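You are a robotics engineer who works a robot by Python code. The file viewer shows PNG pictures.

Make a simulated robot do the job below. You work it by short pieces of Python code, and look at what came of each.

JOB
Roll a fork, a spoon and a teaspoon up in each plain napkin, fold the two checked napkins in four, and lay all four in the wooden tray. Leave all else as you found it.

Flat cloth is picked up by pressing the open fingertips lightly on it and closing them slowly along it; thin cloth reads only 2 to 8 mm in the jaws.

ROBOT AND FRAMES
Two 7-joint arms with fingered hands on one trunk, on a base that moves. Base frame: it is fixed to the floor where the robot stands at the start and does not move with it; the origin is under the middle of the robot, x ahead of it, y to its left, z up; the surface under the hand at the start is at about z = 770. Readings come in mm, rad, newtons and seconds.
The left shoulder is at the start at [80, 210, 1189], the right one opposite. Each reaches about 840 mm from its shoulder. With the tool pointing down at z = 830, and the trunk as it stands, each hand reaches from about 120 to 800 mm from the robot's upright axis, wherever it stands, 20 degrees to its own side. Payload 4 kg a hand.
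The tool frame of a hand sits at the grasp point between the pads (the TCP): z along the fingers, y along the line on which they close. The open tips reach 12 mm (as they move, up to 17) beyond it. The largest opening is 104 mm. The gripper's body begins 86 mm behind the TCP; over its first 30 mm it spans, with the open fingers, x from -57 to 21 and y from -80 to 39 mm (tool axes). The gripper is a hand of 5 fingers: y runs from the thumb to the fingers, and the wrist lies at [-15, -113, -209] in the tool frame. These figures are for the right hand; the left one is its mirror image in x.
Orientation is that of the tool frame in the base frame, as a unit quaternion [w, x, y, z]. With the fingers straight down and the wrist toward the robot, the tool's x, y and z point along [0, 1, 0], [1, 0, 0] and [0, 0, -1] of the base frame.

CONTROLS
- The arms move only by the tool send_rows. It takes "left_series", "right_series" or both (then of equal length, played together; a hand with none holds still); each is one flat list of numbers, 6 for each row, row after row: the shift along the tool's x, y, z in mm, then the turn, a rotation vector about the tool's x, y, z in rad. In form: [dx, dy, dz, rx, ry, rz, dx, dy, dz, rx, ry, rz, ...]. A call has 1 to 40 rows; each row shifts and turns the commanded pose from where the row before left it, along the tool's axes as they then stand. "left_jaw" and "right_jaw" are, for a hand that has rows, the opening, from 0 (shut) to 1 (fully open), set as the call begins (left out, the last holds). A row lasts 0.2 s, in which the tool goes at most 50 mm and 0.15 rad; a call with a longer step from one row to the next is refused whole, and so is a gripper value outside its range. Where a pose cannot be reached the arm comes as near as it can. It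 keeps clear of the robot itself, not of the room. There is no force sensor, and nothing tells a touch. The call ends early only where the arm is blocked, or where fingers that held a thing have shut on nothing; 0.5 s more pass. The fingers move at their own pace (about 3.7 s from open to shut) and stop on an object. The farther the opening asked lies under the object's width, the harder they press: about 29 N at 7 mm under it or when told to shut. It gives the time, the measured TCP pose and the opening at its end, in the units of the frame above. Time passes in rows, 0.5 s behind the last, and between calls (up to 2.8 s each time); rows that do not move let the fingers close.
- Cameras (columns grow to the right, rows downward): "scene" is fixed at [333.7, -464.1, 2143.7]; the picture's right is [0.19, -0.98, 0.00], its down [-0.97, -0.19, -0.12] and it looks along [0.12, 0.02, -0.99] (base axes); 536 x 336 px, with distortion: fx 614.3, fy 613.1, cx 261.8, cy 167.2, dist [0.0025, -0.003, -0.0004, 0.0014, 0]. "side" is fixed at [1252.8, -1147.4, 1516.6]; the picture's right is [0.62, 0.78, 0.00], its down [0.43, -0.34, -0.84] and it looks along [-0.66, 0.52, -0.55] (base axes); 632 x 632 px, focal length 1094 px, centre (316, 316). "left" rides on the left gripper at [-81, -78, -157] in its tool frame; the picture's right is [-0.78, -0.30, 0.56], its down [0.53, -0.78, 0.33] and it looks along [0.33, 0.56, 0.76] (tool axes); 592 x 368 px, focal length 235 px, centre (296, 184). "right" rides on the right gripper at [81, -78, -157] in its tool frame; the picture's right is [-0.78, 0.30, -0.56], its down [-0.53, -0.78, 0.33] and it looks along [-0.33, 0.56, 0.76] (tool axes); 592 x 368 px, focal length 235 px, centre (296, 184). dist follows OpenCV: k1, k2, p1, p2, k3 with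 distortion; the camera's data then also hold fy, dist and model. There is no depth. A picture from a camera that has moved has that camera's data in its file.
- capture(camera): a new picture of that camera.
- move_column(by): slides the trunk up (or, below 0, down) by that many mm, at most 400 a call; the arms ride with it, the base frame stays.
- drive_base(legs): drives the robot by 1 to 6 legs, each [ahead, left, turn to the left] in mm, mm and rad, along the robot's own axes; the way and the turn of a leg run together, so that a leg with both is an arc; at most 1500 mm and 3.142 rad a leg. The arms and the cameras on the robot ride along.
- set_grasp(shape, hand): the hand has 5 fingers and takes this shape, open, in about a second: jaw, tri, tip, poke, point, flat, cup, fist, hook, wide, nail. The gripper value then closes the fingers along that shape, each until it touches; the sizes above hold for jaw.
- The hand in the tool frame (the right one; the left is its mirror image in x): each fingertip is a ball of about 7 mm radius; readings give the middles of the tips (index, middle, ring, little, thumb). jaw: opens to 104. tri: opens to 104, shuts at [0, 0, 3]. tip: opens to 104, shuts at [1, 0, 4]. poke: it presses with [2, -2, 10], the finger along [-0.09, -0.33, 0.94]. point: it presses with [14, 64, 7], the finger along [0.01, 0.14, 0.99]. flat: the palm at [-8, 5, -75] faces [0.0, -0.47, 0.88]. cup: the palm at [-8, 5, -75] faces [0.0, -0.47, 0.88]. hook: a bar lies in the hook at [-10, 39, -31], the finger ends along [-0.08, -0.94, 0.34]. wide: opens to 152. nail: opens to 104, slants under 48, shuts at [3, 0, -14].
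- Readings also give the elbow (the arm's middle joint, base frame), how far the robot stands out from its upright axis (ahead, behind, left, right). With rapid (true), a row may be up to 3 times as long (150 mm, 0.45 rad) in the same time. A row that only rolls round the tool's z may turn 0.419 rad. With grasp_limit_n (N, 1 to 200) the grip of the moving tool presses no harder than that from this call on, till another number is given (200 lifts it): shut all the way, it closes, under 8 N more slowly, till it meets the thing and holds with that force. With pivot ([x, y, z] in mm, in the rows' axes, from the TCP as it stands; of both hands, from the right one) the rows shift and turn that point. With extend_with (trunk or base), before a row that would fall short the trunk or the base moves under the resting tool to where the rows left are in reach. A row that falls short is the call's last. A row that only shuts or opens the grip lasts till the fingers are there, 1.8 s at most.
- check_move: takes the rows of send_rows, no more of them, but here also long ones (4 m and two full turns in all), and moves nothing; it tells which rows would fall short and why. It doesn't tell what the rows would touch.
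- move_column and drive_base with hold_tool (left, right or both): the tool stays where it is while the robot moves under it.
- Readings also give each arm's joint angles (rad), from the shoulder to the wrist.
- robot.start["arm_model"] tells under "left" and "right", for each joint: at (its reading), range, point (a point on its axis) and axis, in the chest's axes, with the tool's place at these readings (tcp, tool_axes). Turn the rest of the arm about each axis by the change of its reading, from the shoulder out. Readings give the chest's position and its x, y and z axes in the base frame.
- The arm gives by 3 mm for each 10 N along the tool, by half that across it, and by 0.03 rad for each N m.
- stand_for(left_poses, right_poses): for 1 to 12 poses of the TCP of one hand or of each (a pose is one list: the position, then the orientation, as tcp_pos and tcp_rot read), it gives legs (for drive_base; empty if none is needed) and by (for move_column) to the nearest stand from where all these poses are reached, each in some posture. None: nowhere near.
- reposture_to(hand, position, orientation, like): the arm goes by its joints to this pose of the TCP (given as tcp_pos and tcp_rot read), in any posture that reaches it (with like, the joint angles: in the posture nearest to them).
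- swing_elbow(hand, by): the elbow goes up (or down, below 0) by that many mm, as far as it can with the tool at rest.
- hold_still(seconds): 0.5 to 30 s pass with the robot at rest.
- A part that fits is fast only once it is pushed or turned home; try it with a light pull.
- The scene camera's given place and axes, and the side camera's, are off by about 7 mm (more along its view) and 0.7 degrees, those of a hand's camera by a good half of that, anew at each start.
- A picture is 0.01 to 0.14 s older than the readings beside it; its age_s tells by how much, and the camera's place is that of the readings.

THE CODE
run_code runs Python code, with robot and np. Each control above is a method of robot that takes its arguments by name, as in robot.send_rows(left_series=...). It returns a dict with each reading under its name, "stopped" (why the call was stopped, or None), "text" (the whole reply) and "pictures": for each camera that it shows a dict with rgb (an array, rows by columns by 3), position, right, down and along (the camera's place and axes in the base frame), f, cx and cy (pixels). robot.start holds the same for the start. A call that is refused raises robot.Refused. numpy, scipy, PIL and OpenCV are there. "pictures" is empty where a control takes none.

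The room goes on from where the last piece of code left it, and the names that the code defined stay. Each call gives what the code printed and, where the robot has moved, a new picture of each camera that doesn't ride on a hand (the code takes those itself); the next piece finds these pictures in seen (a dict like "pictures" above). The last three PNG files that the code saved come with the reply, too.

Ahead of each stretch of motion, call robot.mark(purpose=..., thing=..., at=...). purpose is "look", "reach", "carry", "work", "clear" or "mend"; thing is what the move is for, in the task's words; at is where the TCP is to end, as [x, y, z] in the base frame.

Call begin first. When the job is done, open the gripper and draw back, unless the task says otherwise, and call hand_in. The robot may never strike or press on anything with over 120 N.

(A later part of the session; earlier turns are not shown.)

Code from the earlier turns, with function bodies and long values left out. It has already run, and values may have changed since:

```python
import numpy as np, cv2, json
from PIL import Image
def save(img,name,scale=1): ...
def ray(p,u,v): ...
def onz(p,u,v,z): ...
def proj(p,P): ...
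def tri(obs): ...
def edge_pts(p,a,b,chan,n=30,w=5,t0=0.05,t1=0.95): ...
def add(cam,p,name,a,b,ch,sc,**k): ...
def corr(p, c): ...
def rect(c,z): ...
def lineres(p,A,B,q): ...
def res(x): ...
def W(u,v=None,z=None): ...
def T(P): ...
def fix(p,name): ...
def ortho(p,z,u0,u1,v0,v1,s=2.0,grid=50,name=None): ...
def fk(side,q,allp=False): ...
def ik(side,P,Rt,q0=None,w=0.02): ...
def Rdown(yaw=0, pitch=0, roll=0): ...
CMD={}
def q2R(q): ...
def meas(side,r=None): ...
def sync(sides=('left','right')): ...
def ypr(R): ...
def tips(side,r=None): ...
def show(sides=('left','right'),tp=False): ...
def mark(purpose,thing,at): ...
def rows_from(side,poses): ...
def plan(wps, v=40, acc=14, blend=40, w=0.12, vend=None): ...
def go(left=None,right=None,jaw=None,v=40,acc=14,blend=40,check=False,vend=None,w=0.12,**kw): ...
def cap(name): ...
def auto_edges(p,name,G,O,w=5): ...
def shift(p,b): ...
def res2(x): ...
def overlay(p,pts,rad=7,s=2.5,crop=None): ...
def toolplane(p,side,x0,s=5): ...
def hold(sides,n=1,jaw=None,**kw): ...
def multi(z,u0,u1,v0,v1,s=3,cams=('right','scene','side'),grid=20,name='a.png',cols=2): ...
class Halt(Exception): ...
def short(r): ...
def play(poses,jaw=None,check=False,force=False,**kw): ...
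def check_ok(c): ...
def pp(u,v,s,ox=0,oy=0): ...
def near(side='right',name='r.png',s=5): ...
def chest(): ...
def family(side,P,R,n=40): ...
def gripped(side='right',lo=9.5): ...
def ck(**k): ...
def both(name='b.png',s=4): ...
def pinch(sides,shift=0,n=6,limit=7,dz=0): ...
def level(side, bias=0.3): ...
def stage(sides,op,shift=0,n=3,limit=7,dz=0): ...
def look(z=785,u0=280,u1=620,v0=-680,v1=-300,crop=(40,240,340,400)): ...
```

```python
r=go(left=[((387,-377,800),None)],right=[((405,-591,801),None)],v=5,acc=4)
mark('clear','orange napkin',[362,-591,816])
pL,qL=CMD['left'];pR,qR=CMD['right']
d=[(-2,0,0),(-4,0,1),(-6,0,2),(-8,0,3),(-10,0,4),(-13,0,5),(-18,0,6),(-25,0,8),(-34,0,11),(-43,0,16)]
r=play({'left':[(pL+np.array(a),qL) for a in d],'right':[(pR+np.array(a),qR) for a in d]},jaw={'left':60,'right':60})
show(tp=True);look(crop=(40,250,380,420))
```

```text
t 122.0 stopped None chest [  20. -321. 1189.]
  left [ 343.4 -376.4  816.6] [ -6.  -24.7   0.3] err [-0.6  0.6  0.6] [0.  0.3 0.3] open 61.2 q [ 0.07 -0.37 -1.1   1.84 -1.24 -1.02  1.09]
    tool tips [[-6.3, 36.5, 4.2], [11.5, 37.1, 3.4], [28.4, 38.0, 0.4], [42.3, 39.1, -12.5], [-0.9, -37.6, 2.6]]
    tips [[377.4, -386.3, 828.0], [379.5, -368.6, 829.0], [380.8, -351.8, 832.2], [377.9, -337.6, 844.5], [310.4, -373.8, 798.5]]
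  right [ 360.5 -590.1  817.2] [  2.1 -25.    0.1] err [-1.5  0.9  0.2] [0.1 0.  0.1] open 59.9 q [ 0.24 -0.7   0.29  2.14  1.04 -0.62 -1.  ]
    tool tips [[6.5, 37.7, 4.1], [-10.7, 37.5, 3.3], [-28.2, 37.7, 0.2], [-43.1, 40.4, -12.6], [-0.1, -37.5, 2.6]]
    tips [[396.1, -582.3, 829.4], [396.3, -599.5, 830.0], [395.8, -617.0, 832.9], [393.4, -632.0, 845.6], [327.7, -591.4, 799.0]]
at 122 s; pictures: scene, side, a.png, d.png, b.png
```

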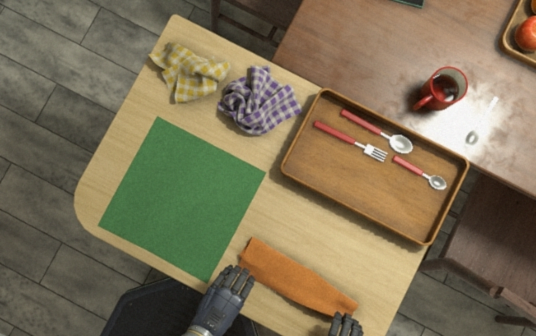

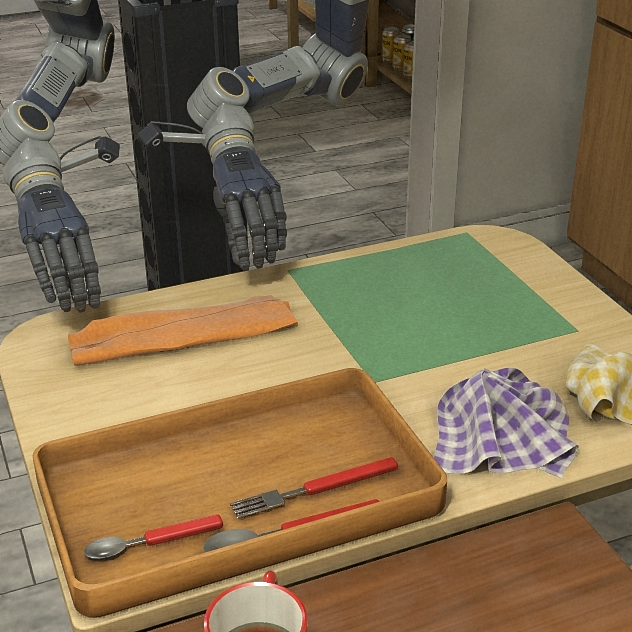

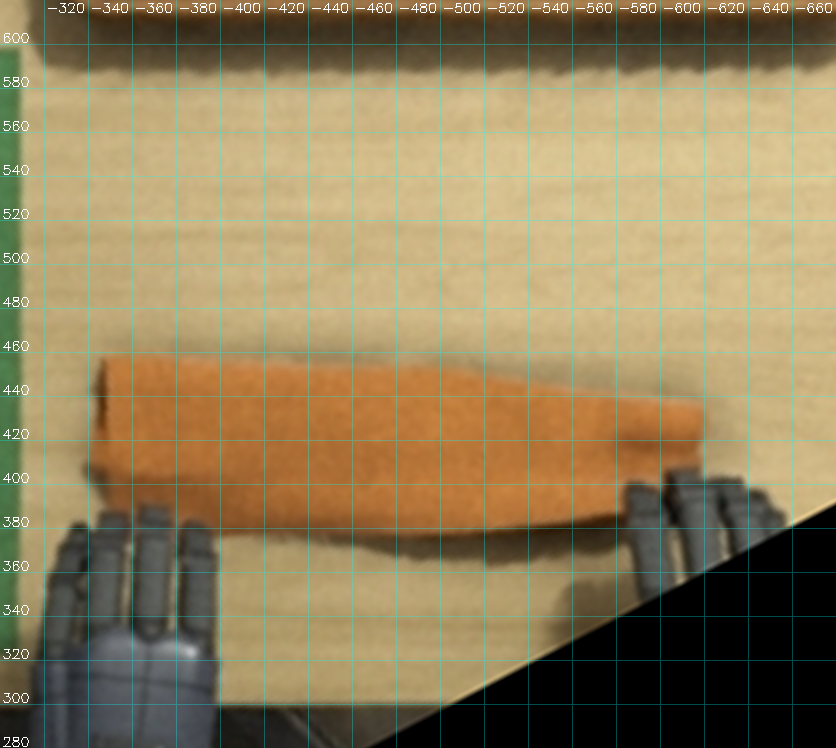

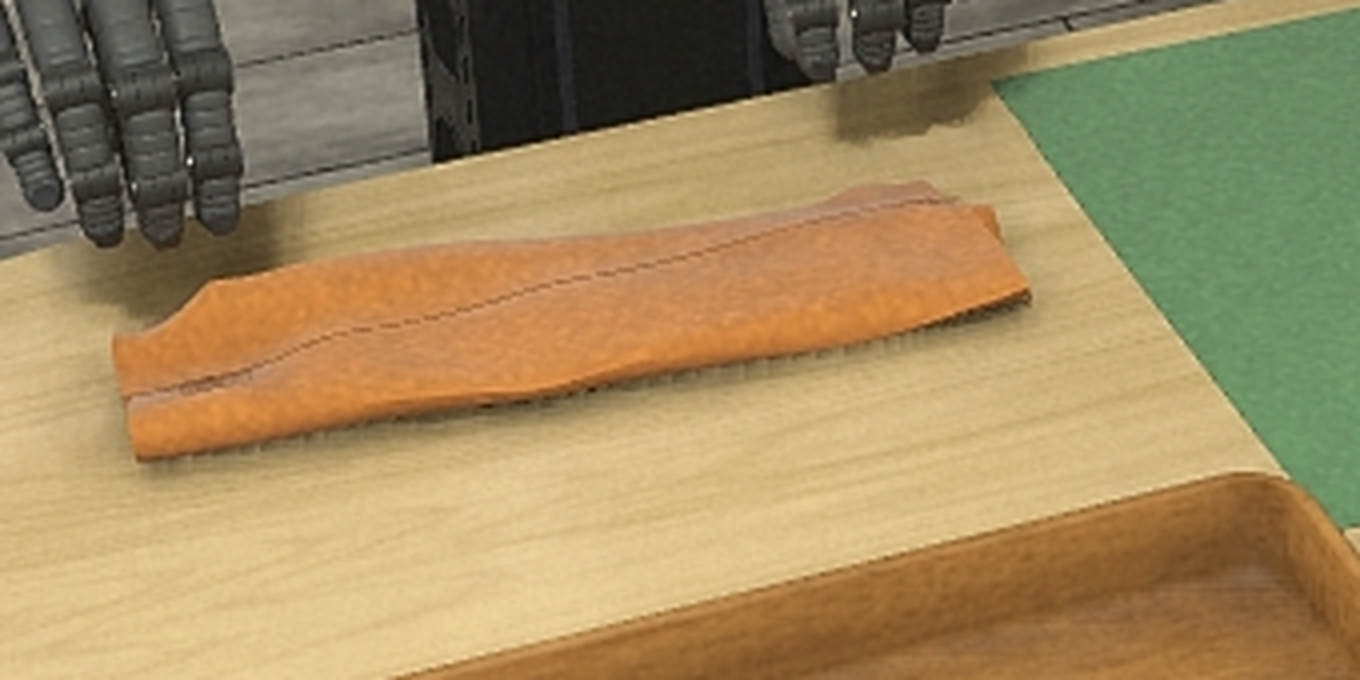

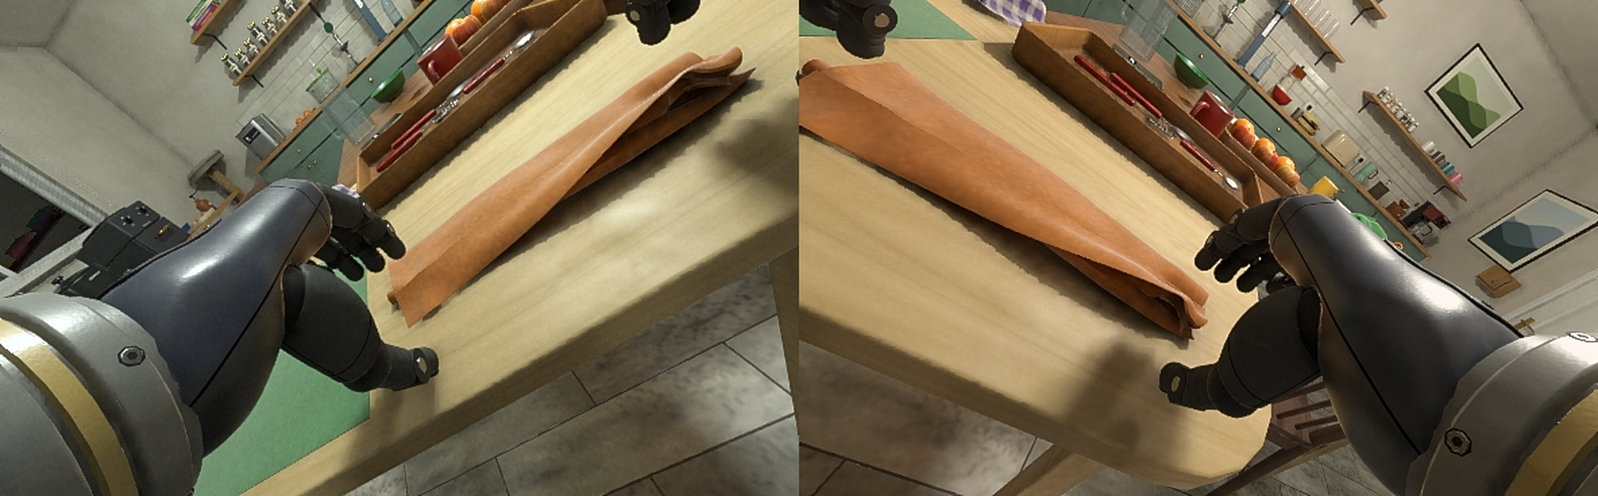

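```python
def avg(name,n=6):
    ps=[cap(name) for _ in range(n)];p=dict(ps[0]);p['rgb']=np.mean([q['rgb'].astype(float) for q in ps],0).round().astype(np.uint8);return p
def enh(im,g=0.8):
    f=im.astype(float);b=cv2.GaussianBlur(f,(0,0),6);return np.clip(255*(np.clip(f+0.8*(f-b),0,255)/255)**g,0,255).astype(np.uint8)
Lc,Rc,Dc,Sc=avg('left'),avg('right'),avg('side'),avg('scene')
save(enh(Lc['rgb'])[20:260,270:580],'l.png',5);save(enh(Rc['rgb'])[30:270,0:320],'r.png',5)
save(enh(Dc['rgb'])[285:375,55:310],'d.png',6)
```

```text
at 122 s; pictures: l.png, r.png, d.png
```

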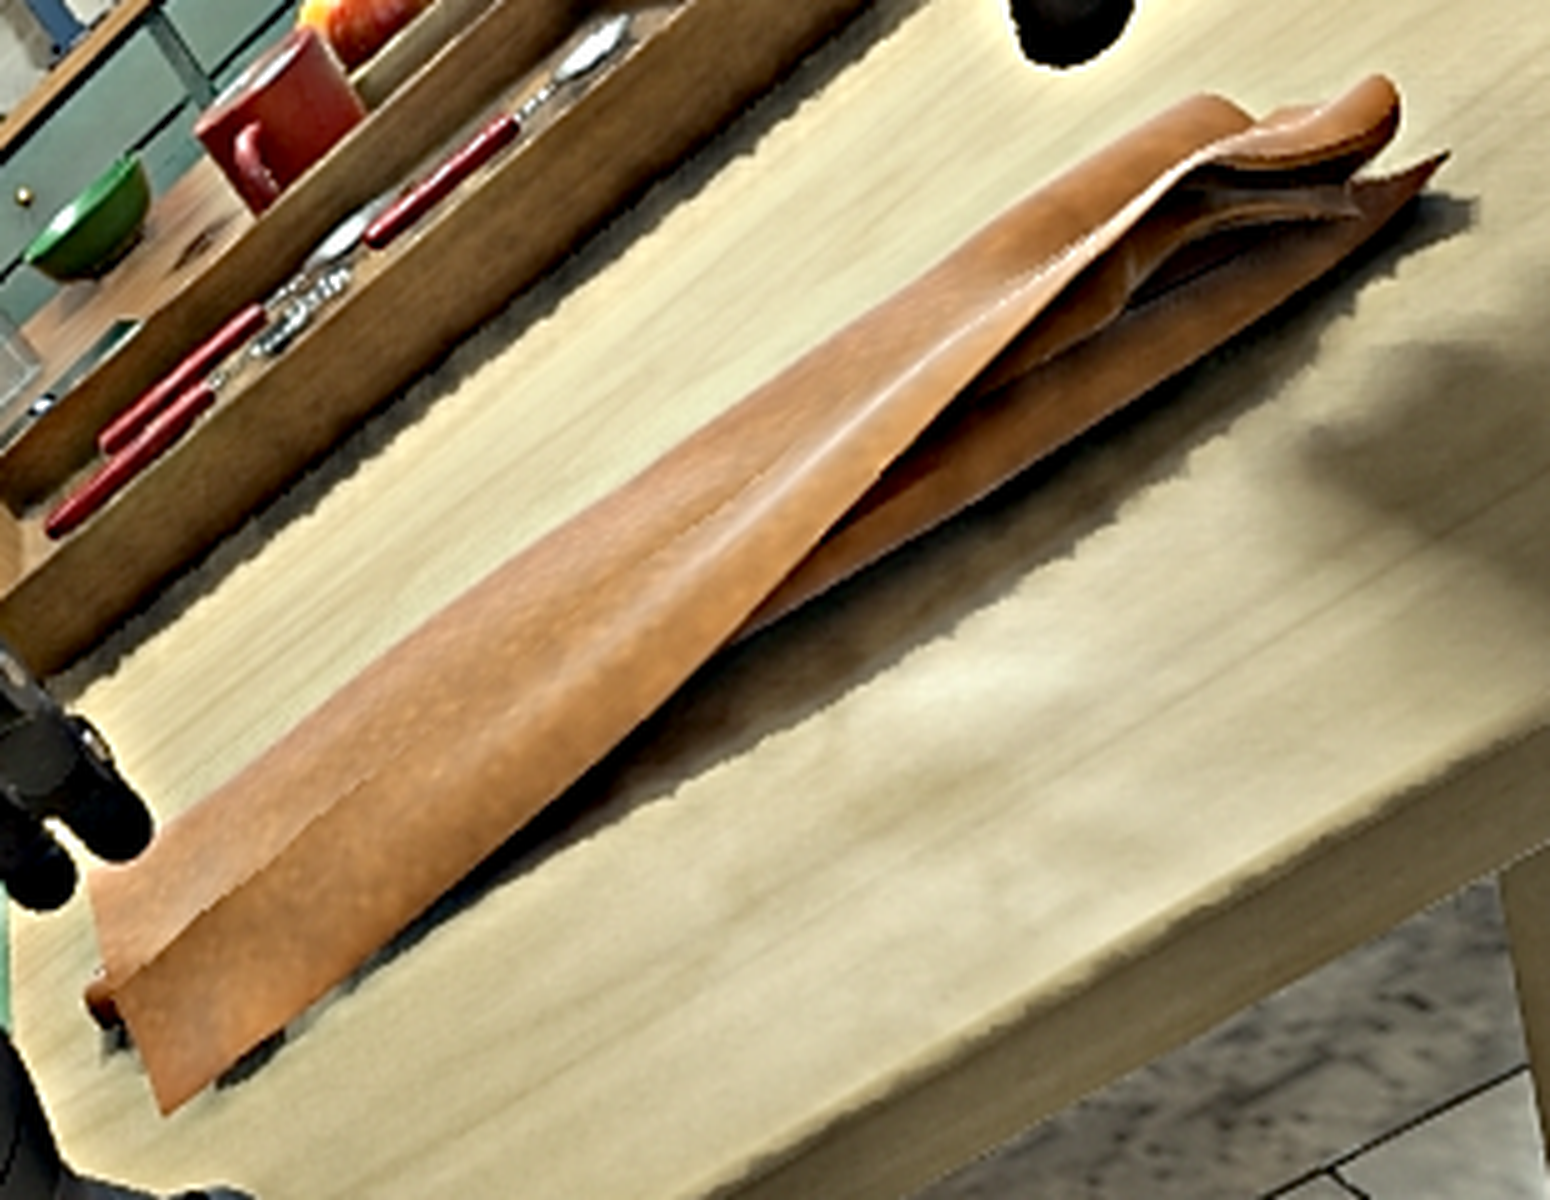

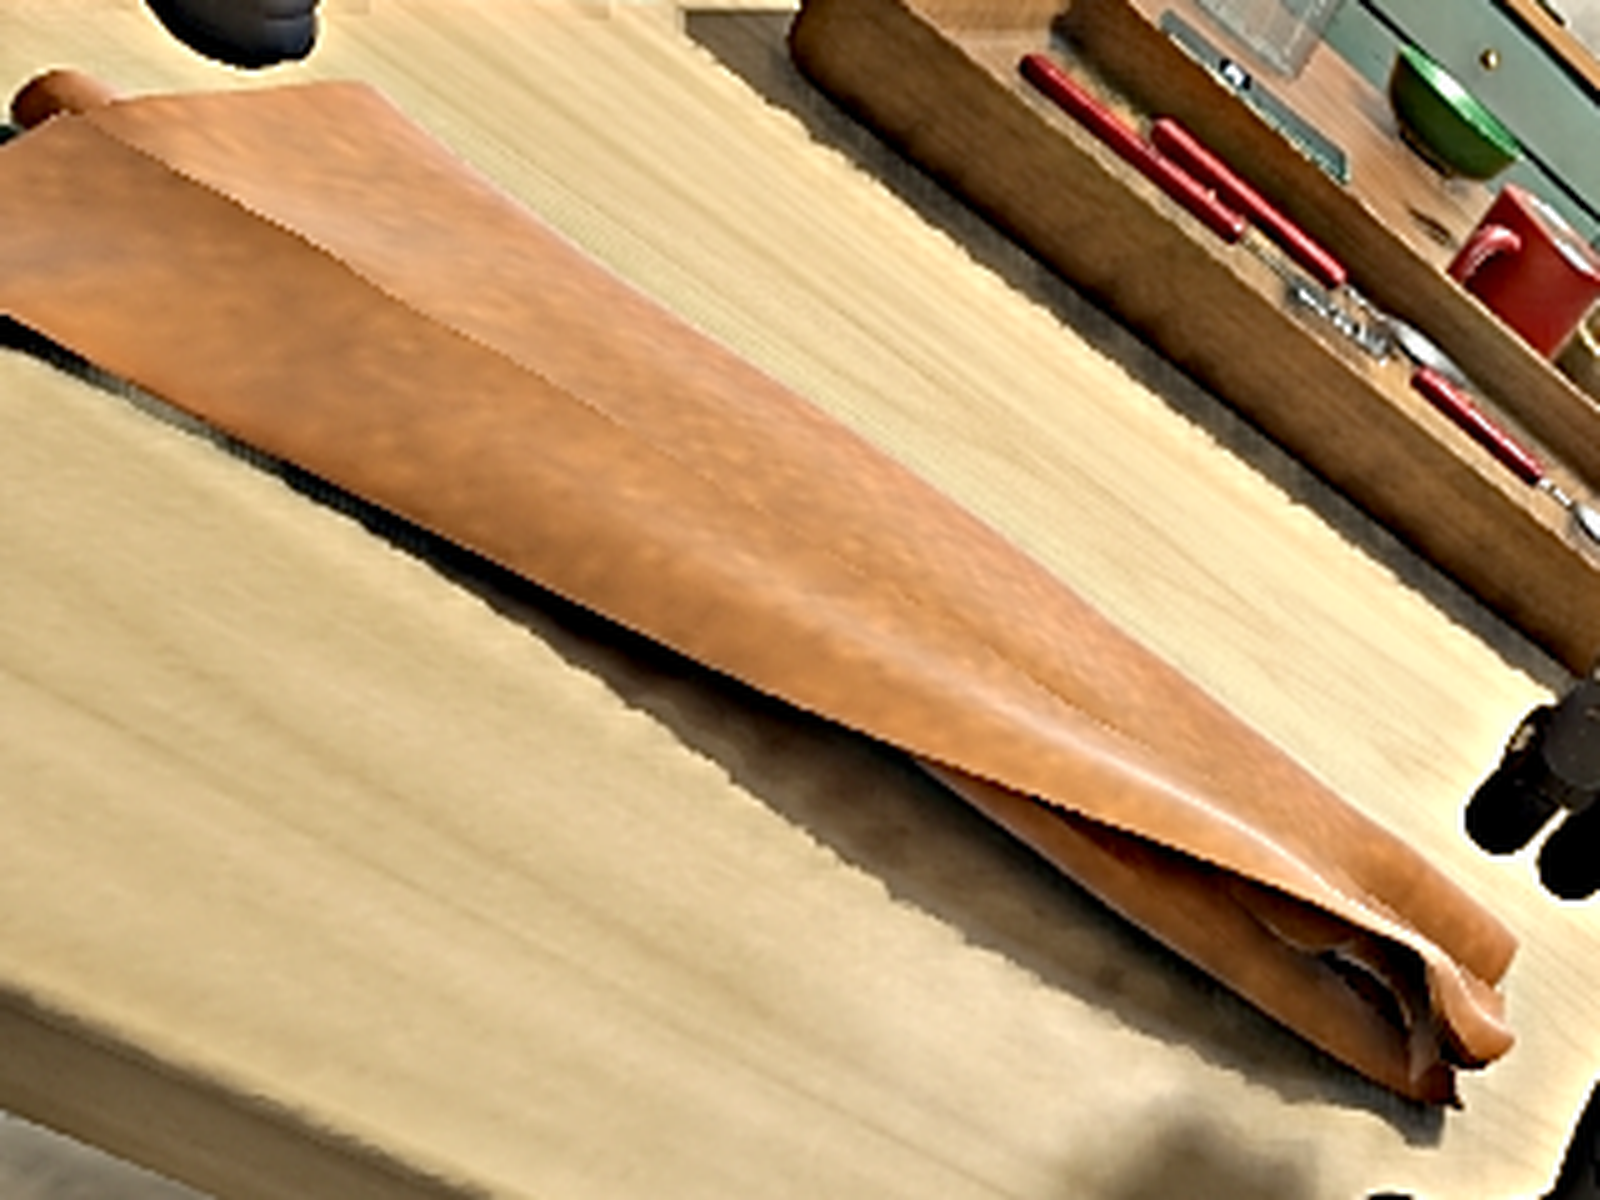

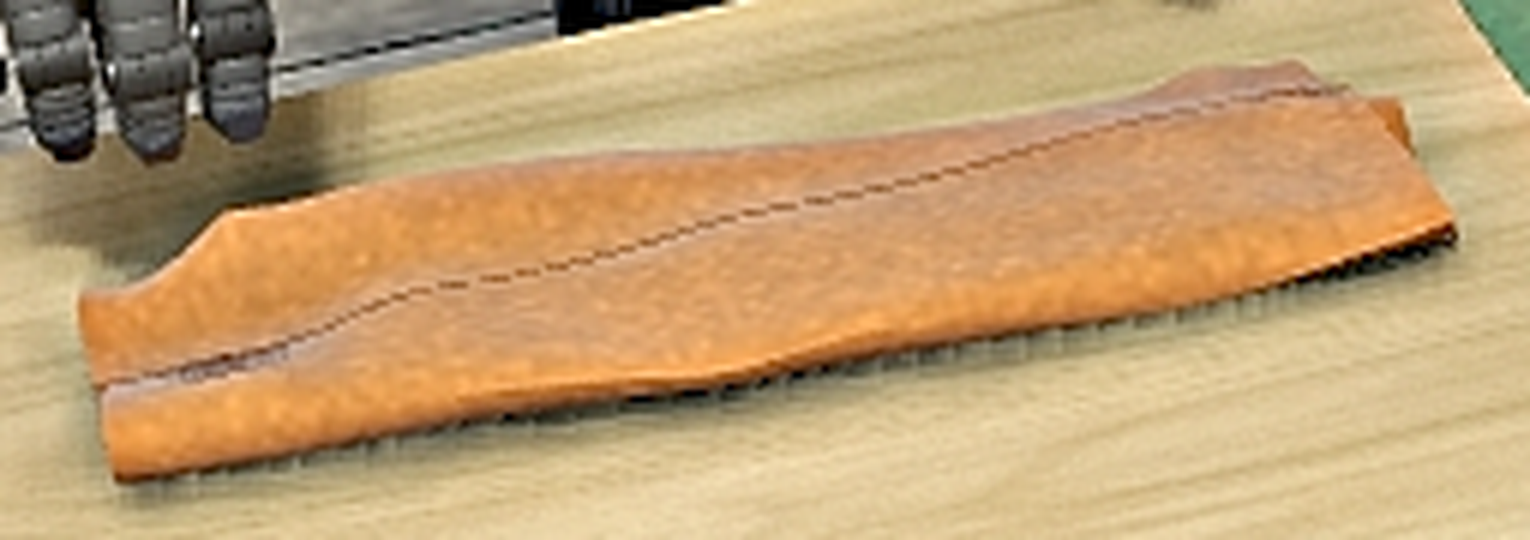

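```python
sync()
mark('mend','orange napkin',[420,-592,803])
r=go(left=[((385,-372,822),Rdown(-4,-12)),((422,-368,805),Rdown(-4,0))],right=[((395,-592,824),Rdown(0,-12)),((418,-592,808),Rdown(0,0))],jaw={'left':31,'right':14},v=12,acc=5,blend=15,w=0.08,vend=4)
r=hold(['left','right'],1)
show(tp=True)
Lc,Rc,Dc,Sc=avg('left'),avg('right'),avg('side'),avg('scene')
ims=[]
for p in (Lc,Rc,Dc):
    p=dict(p);p['rgb']=enh(p['rgb']);ims.append(ortho(p,783,350,480,-650,-320,4,grid=20))
Image.fromarray(np.vstack(ims)).save('a.png')
```

```text
t 124.5 stopped None chest [  22. -322. 1189.]
  left [ 423.  -369.4  804.6] [-4.3  0.  -0.4] err [ 1.  -1.4 -0.4] [-0.3  0.  -0.4] open 30.0 q [ 1.31 -0.47 -1.84  1.72 -0.69 -1.22  0.37]
    tool tips [[-6.0, 22.5, 5.0], [10.7, 22.2, 4.0], [27.3, 23.2, 0.8], [43.3, 25.1, -11.4], [0.1, -23.9, 3.0]]
    tips [[445.0, -377.1, 799.6], [445.9, -360.4, 800.5], [448.2, -343.9, 803.6], [451.3, -328.0, 815.7], [399.1, -367.5, 801.6]]
  right [ 418.6 -592.7  807.7] [-0.2 -0.1  0.1] err [ 0.6 -0.7 -0.3] [-0.2 -0.1  0.1] open 14.3 q [ 0.28 -0.13  0.08  2.06  0.23 -1.31 -0.34]
    tool tips [[6.0, 13.5, 3.7], [-11.2, 13.4, 4.5], [-28.1, 15.8, -0.6], [-42.8, 17.6, -12.1], [-0.2, -14.9, 2.8]]
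    tips [[432.1, -586.7, 804.0], [431.9, -603.9, 803.2], [434.3, -620.9, 808.3], [436.0, -635.6, 819.8], [403.7, -592.8, 804.9]]
at 125 s; pictures: scene, side, a.png
```

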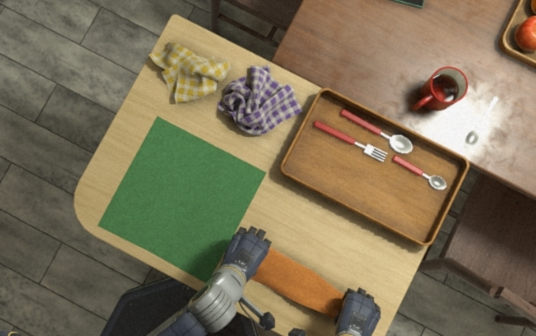

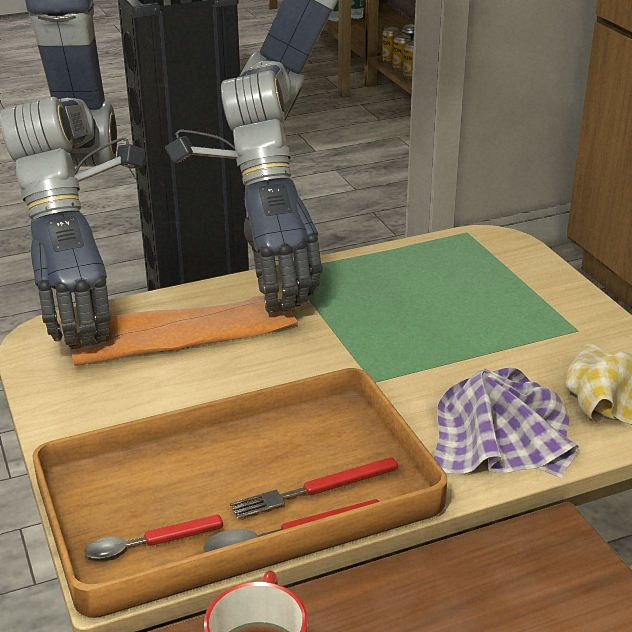

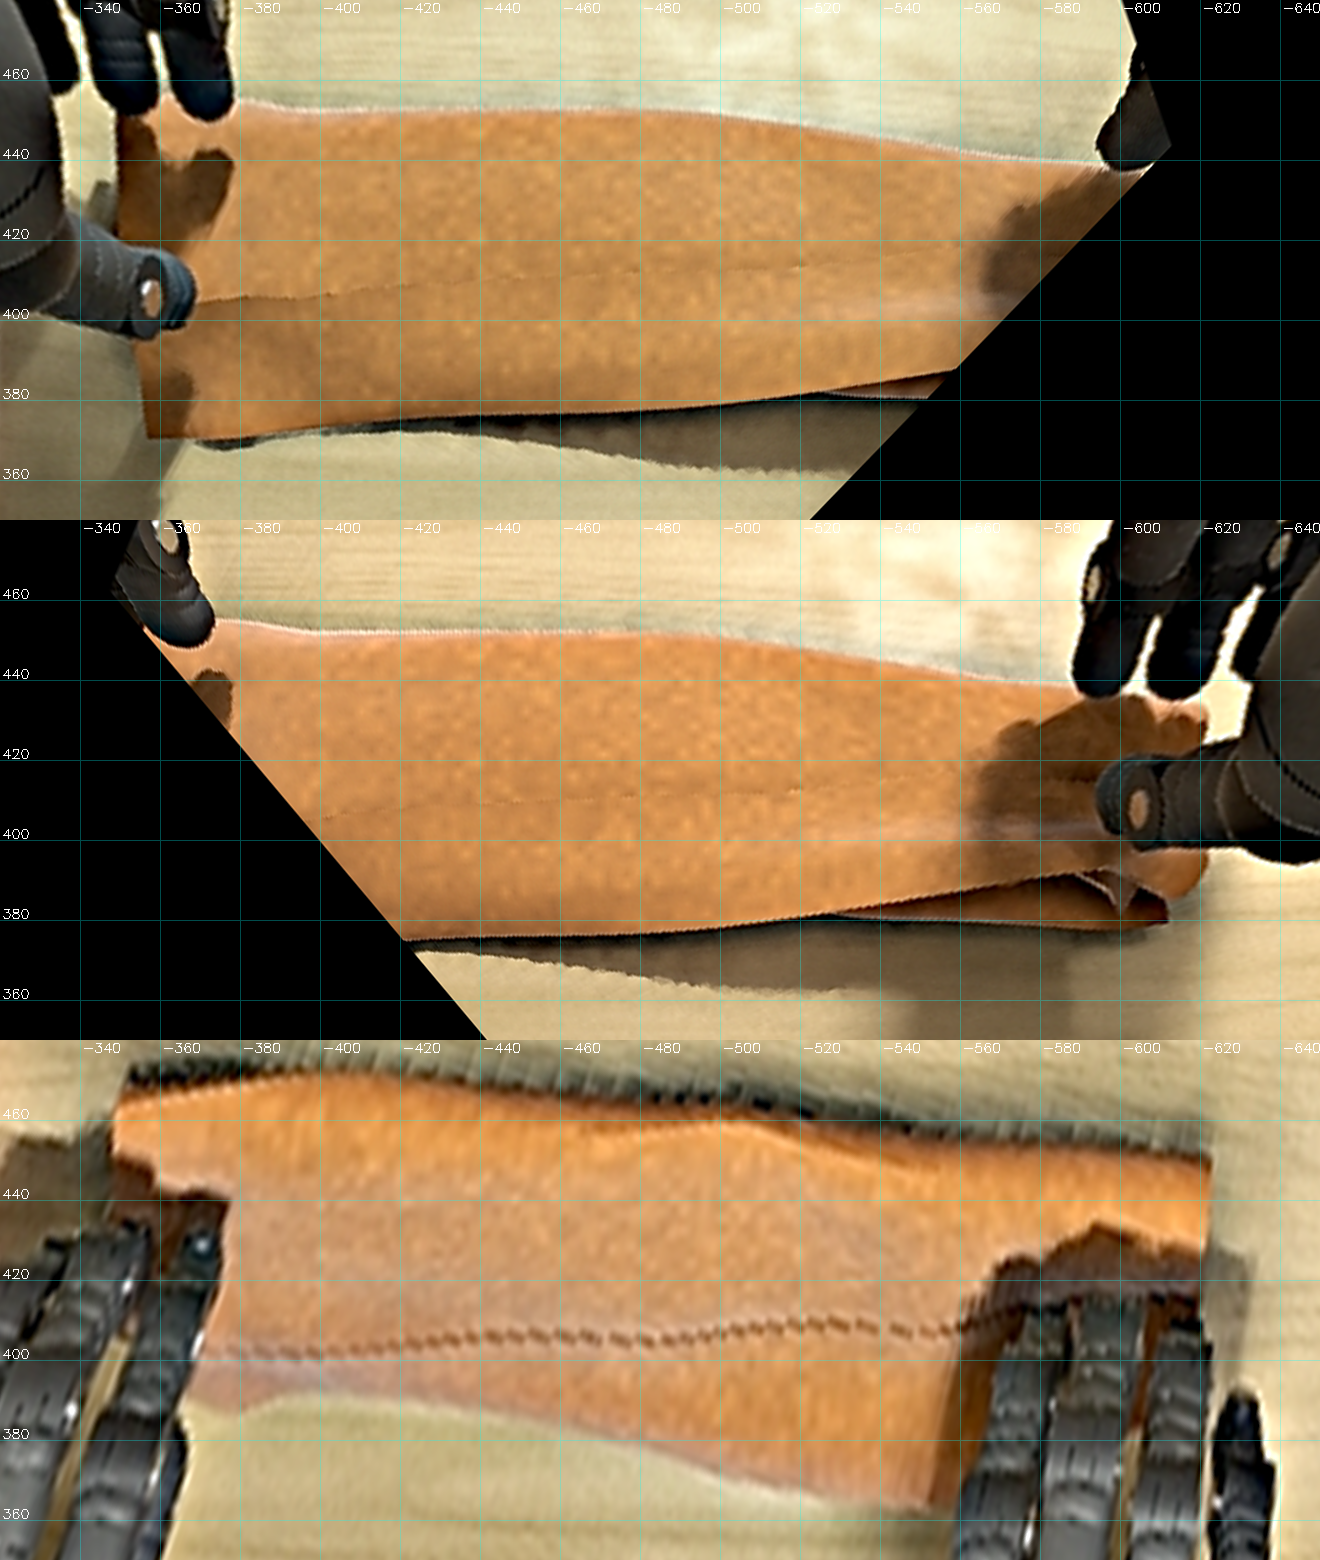

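```python
sync()
r=go(left=[((420,-368.5,783),Rdown(-4,-1))],right=[((420,-591,783.5),Rdown(0,-1.5))],v=7,acc=5,vend=2.5);show(tp=True)
pL,qL=CMD['left'];pR,qR=CMD['right'];n=6
r=play({'left':[(pL+[-15*k/n,1*k/n,0],qL) for k in range(1,n+1)],'right':[(pR+[-15*k/n,-1*k/n,0],qR) for k in range(1,n+1)]},jaw={'left':60,'right':44});show(tp=True)
def strip(z=780,u0=320,u1=480,v0=-650,v1=-320,cams=('left','right','side'),s=3):
    ims=[]
    for n in cams:
        p=avg(n,3);p['rgb']=enh(p['rgb']);ims.append(ortho(p,z,u0,u1,v0,v1,s,grid=20))
    Image.fromarray(np.vstack(ims)).save('a.png')
strip();both()
```

```text
t 126.0 stopped None chest [  21. -321. 1190.]
  left [ 419.7 -368.1  784.1] [-3.7 -1.3  0.3] err [-0.3  0.4  1.1] [ 0.3 -0.3  0.3] open 30.2 q [ 1.24 -0.42 -1.8   1.69 -0.7  -1.16  0.46]
    tool tips [[-5.6, 22.4, 4.0], [10.7, 22.2, 4.0], [27.3, 23.2, 0.8], [43.3, 25.1, -11.4], [0.1, -23.9, 3.0]]
    tips [[441.7, -375.1, 780.6], [442.6, -358.8, 780.7], [444.6, -342.3, 784.0], [447.3, -326.5, 796.3], [395.9, -366.4, 780.5]]
  right [ 420.2 -590.7  785.4] [ 0.3 -1.6 -0.3] err [0.2 0.3 1.9] [ 0.3 -0.1 -0.3] open 14.8 q [ 0.28 -0.18  0.08  2.    0.24 -1.18 -0.37]
    tool tips [[6.0, 13.5, 3.7], [-11.1, 12.6, 2.7], [-28.2, 13.5, 0.1], [-42.8, 17.6, -12.1], [-0.4, -13.6, 3.6]]
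    tips [[433.7, -584.6, 782.0], [432.9, -601.7, 783.1], [433.8, -618.8, 785.8], [437.6, -633.3, 798.2], [406.7, -591.2, 781.4]]
t 127.8 stopped None chest [  21. -321. 1189.]
  left [ 404.4 -366.4  783.1] [-3.7 -1.2  0.1] err [-0.6  1.1  0.1] [ 0.3 -0.2  0.1] open 47.5 q [ 1.13 -0.38 -1.76  1.72 -0.7  -1.19  0.51]
    tool tips [[-6.0, 31.5, 4.6], [10.9, 35.9, 3.4], [26.8, 29.1, -0.3], [43.7, 32.0, -12.4], [-0.2, -25.2, 3.0]]
    tips [[435.5, -374.5, 779.2], [441.0, -357.9, 780.5], [435.2, -341.6, 784.1], [438.9, -324.9, 796.3], [379.3, -365.0, 779.6]]
  right [ 405.  -592.   785.3] [ 0.2 -1.6 -0. ] err [ 0.  -0.   1.8] [ 0.2 -0.1 -0. ] open 44.3 q [ 0.29 -0.23  0.1   2.04  0.27 -1.18 -0.39]
    tool tips [[6.0, 28.6, 4.2], [-11.4, 29.2, 4.2], [-27.2, 30.4, 0.1], [-43.4, 32.1, -12.2], [-0.6, -30.4, 2.5]]
    tips [[433.7, -585.9, 781.9], [434.4, -603.3, 781.9], [435.5, -619.1, 786.0], [436.9, -635.3, 798.4], [374.7, -592.8, 782.0]]
at 128 s; pictures: scene, side, a.png, b.png
```

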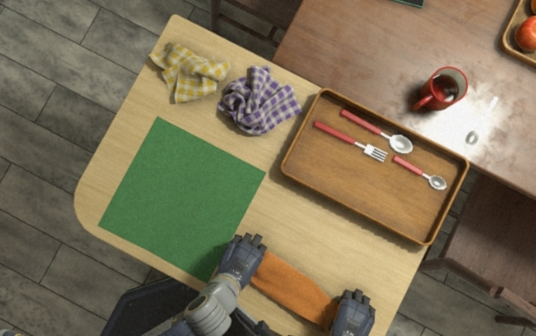

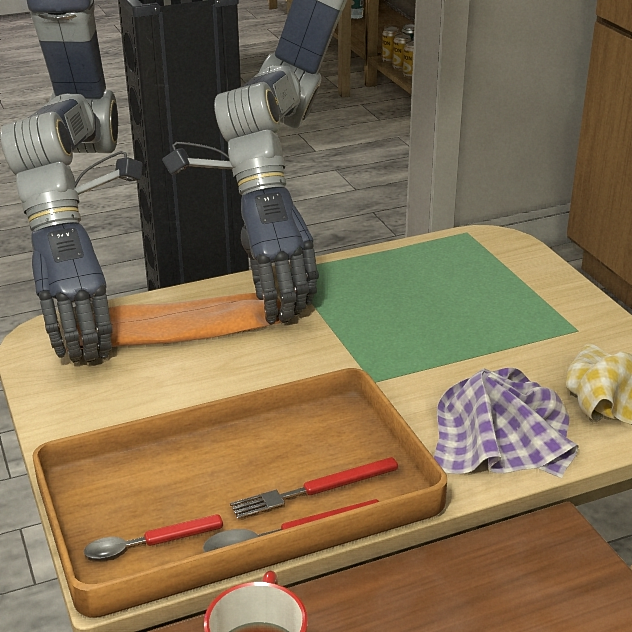

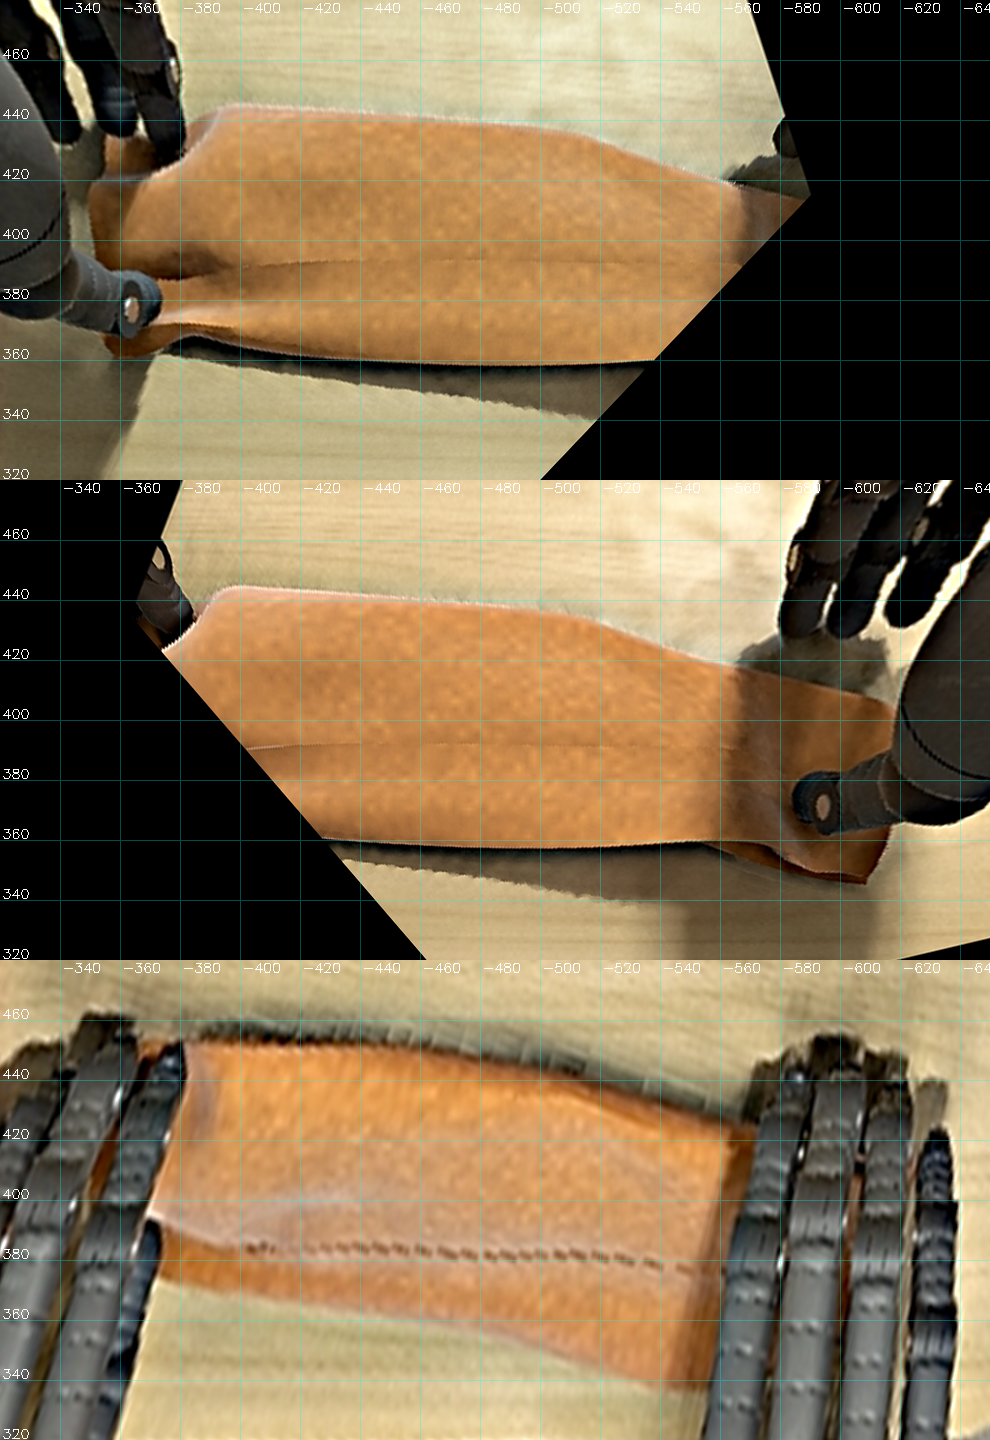

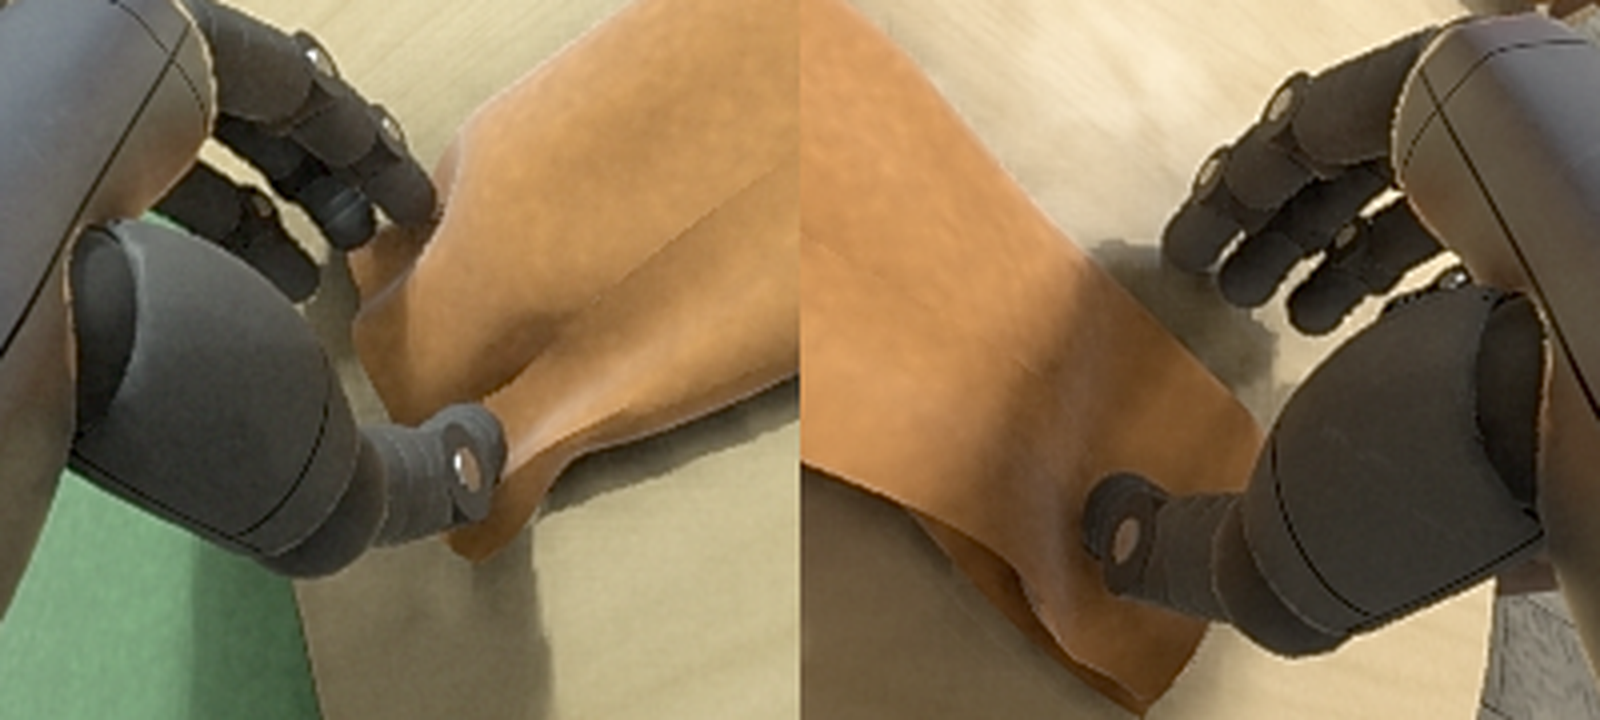

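```python
mark('reach','fork',[750,-426,820])
pL=CMD['left'][0];pR=CMD['right'][0]
r=go(left=[(pL+[0,0,55],None),((380,-60,880),Rdown(-10)),((345,165,880),Rdown(-15))],
     right=[(pR+[0,0,60],None),((730,-440,870),Rdown(0.5,-2)),((750,-426,820),Rdown(0.5,-2))],jaw={'right':27},blend=40,vend=8)
show(tp=True)
multi(786,700,840,-660,-330,3.5,cams=('right','side'),cols=1)
ortho(cap('scene'),780,300,480,-660,-300,3,name='b.png',grid=20);
```

```text
t 132.8 stopped None chest [  23. -320. 1189.]
  left [341.4 165.2 880.5] [-14.5  -0.2  -0.1] err [-3.6  0.2  0.5] [ 0.5 -0.2 -0.1] open 58.1 q [ 1.4   0.44 -0.3   1.73  0.81 -1.88 -1.01]
    tool tips [[-6.6, 37.2, 3.7], [10.9, 37.8, 3.4], [27.2, 38.0, 0.6], [42.8, 40.4, -11.6], [-0.6, -38.4, 2.8]]
    tips [[375.8, 149.5, 876.9], [380.8, 166.3, 877.2], [385.0, 182.1, 880.0], [391.2, 196.6, 892.2], [304.1, 174.2, 877.6]]
  right [ 749.6 -425.5  820. ] [ 0.4 -1.9 -0.1] err [-0.4  0.5  0. ] [-0.1  0.1 -0.1] open 27.4 q [-0.12  0.96 -0.12  0.65 -0.06 -0.93  0.24]
    tool tips [[5.5, 19.8, 3.5], [-10.9, 20.1, 2.9], [-26.5, 21.3, 0.1], [-43.1, 22.4, -11.4], [0.1, -20.9, 2.6]]
    tips [[769.5, -419.9, 817.1], [769.9, -436.3, 817.8], [771.1, -451.9, 820.7], [771.9, -468.4, 832.2], [728.8, -425.5, 816.7]]
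at 133 s; pictures: scene, side, a.png, b.png
```

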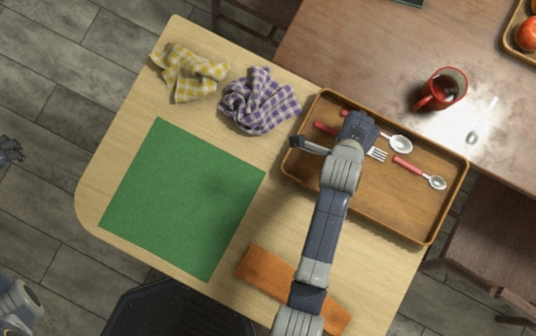

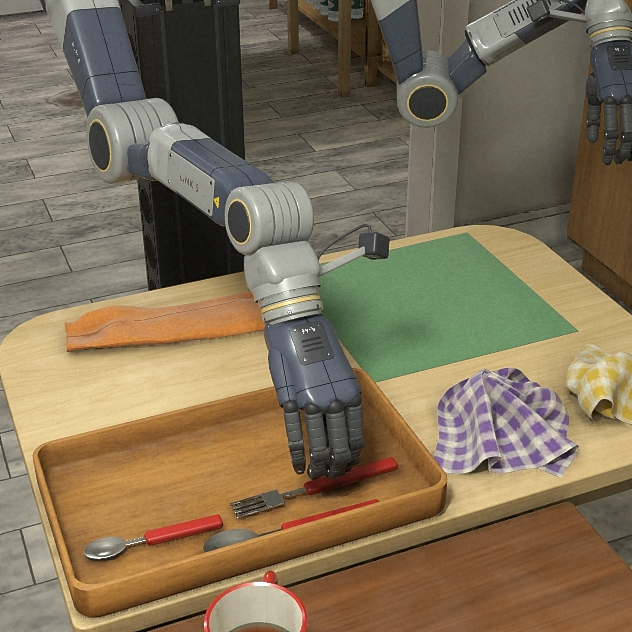

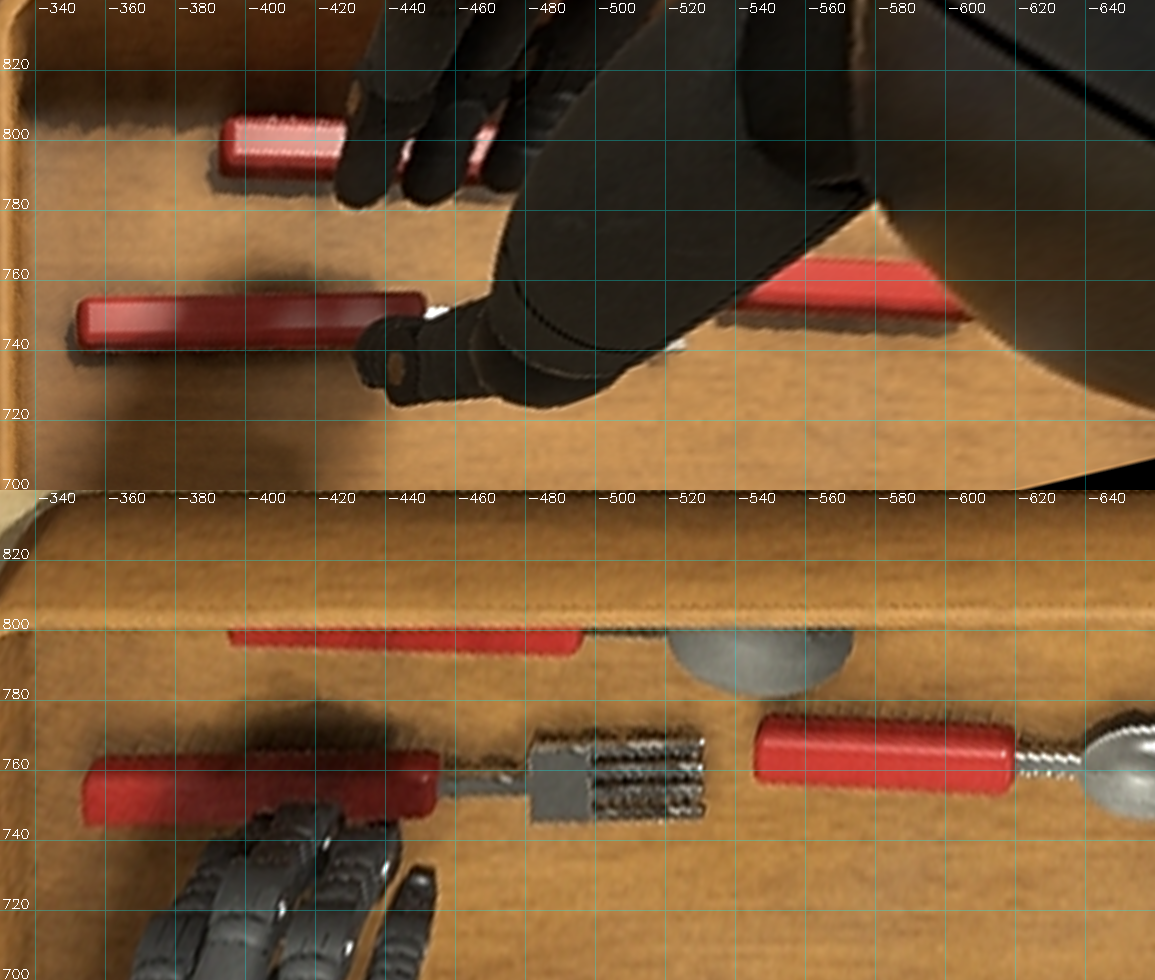

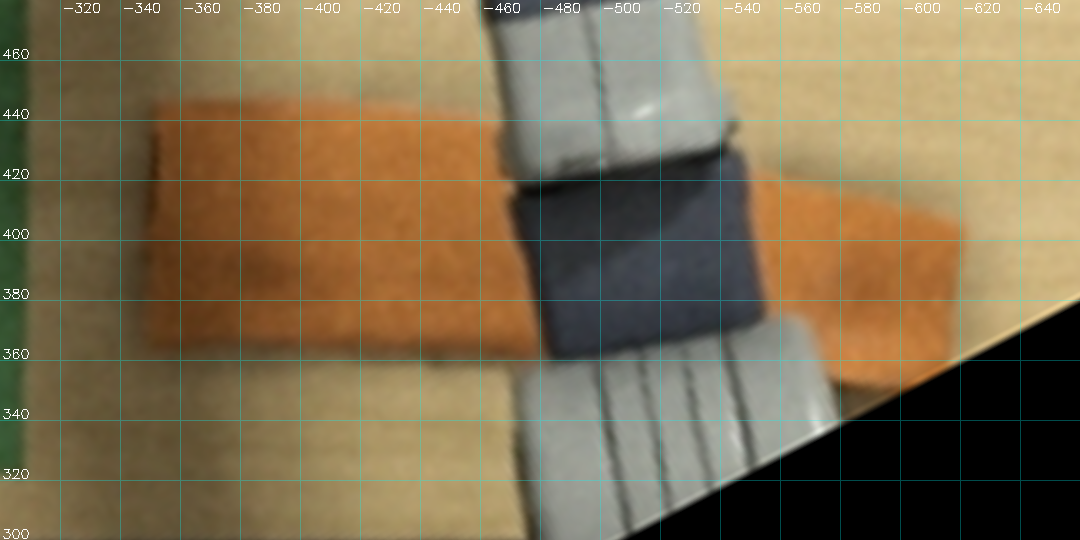

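```python
sync()
r=go(right=[((749.5,-426,789),Rdown(0.8,-2))],v=15,acc=8,vend=4);show(['right'])
r=hold(['right'],1,jaw={'right':8},grasp_limit_n=10);show(['right'],True);gripped()
mark('carry','fork',[508,-153,783.5])
r=go(right=[((749,-426,850),Rdown(0.8,-2)),((600,-270,868),Rdown(3,-2)),((508,-153,850),Rdown(4,-2)),((508,-153,800),Rdown(4,-2))],v=35,acc=10,blend=30,vend=7);show(['right'],True);gripped()
multi(796,450,570,-300,-40,3.5,cols=1)
```

```text
t 134.0 stopped None chest [  23. -320. 1189.]
  right [ 749.1 -425.8  789.4] [ 0.9 -2.2 -0.1] err [-0.4  0.2  0.4] [ 0.1 -0.2 -0.1] open 27.4 q [-0.12  0.94 -0.12  0.56 -0.06 -0.83  0.24]
t 135.5 stopped None chest [  23. -320. 1189.]
  right [ 749.2 -425.8  789.1] [ 0.9 -2.2 -0.1] err [-0.3  0.2  0.1] [ 0.1 -0.2 -0.1] open 13.0 q [-0.12  0.94 -0.12  0.56 -0.06 -0.83  0.24]
    tool tips [[5.6, 12.0, 4.4], [-10.3, 12.6, 2.8], [-27.9, 9.1, 1.7], [-42.4, 10.4, -12.6], [1.8, -14.3, 2.2]]
    tips [[761.3, -420.0, 785.2], [762.1, -435.9, 786.8], [758.8, -453.6, 787.8], [759.8, -468.0, 802.2], [735.0, -424.3, 786.3]]
gap index-thumb 12.3 middle 12.9
t 139.3 stopped None chest [  22. -319. 1189.]
  right [ 506.8 -154.2  798.9] [ 4.  -2.2 -0. ] err [-1.2 -1.2 -1.1] [ 0.  -0.2 -0. ] open 13.2 q [-0.7   0.64 -0.31  1.12 -0.36 -1.32  0.96]
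    tool tips [[5.6, 12.0, 4.4], [-10.3, 12.6, 2.8], [-26.9, 6.9, -0.2], [-42.4, 10.4, -12.6], [-0.4, -13.5, 1.9]]
    tips [[518.6, -147.8, 795.0], [520.2, -163.6, 796.6], [515.6, -180.6, 799.4], [519.7, -195.8, 811.9], [493.5, -155.6, 796.5]]
gap index-thumb 11.5 middle 12.1
at 139 s; pictures: scene, side, a.png
```

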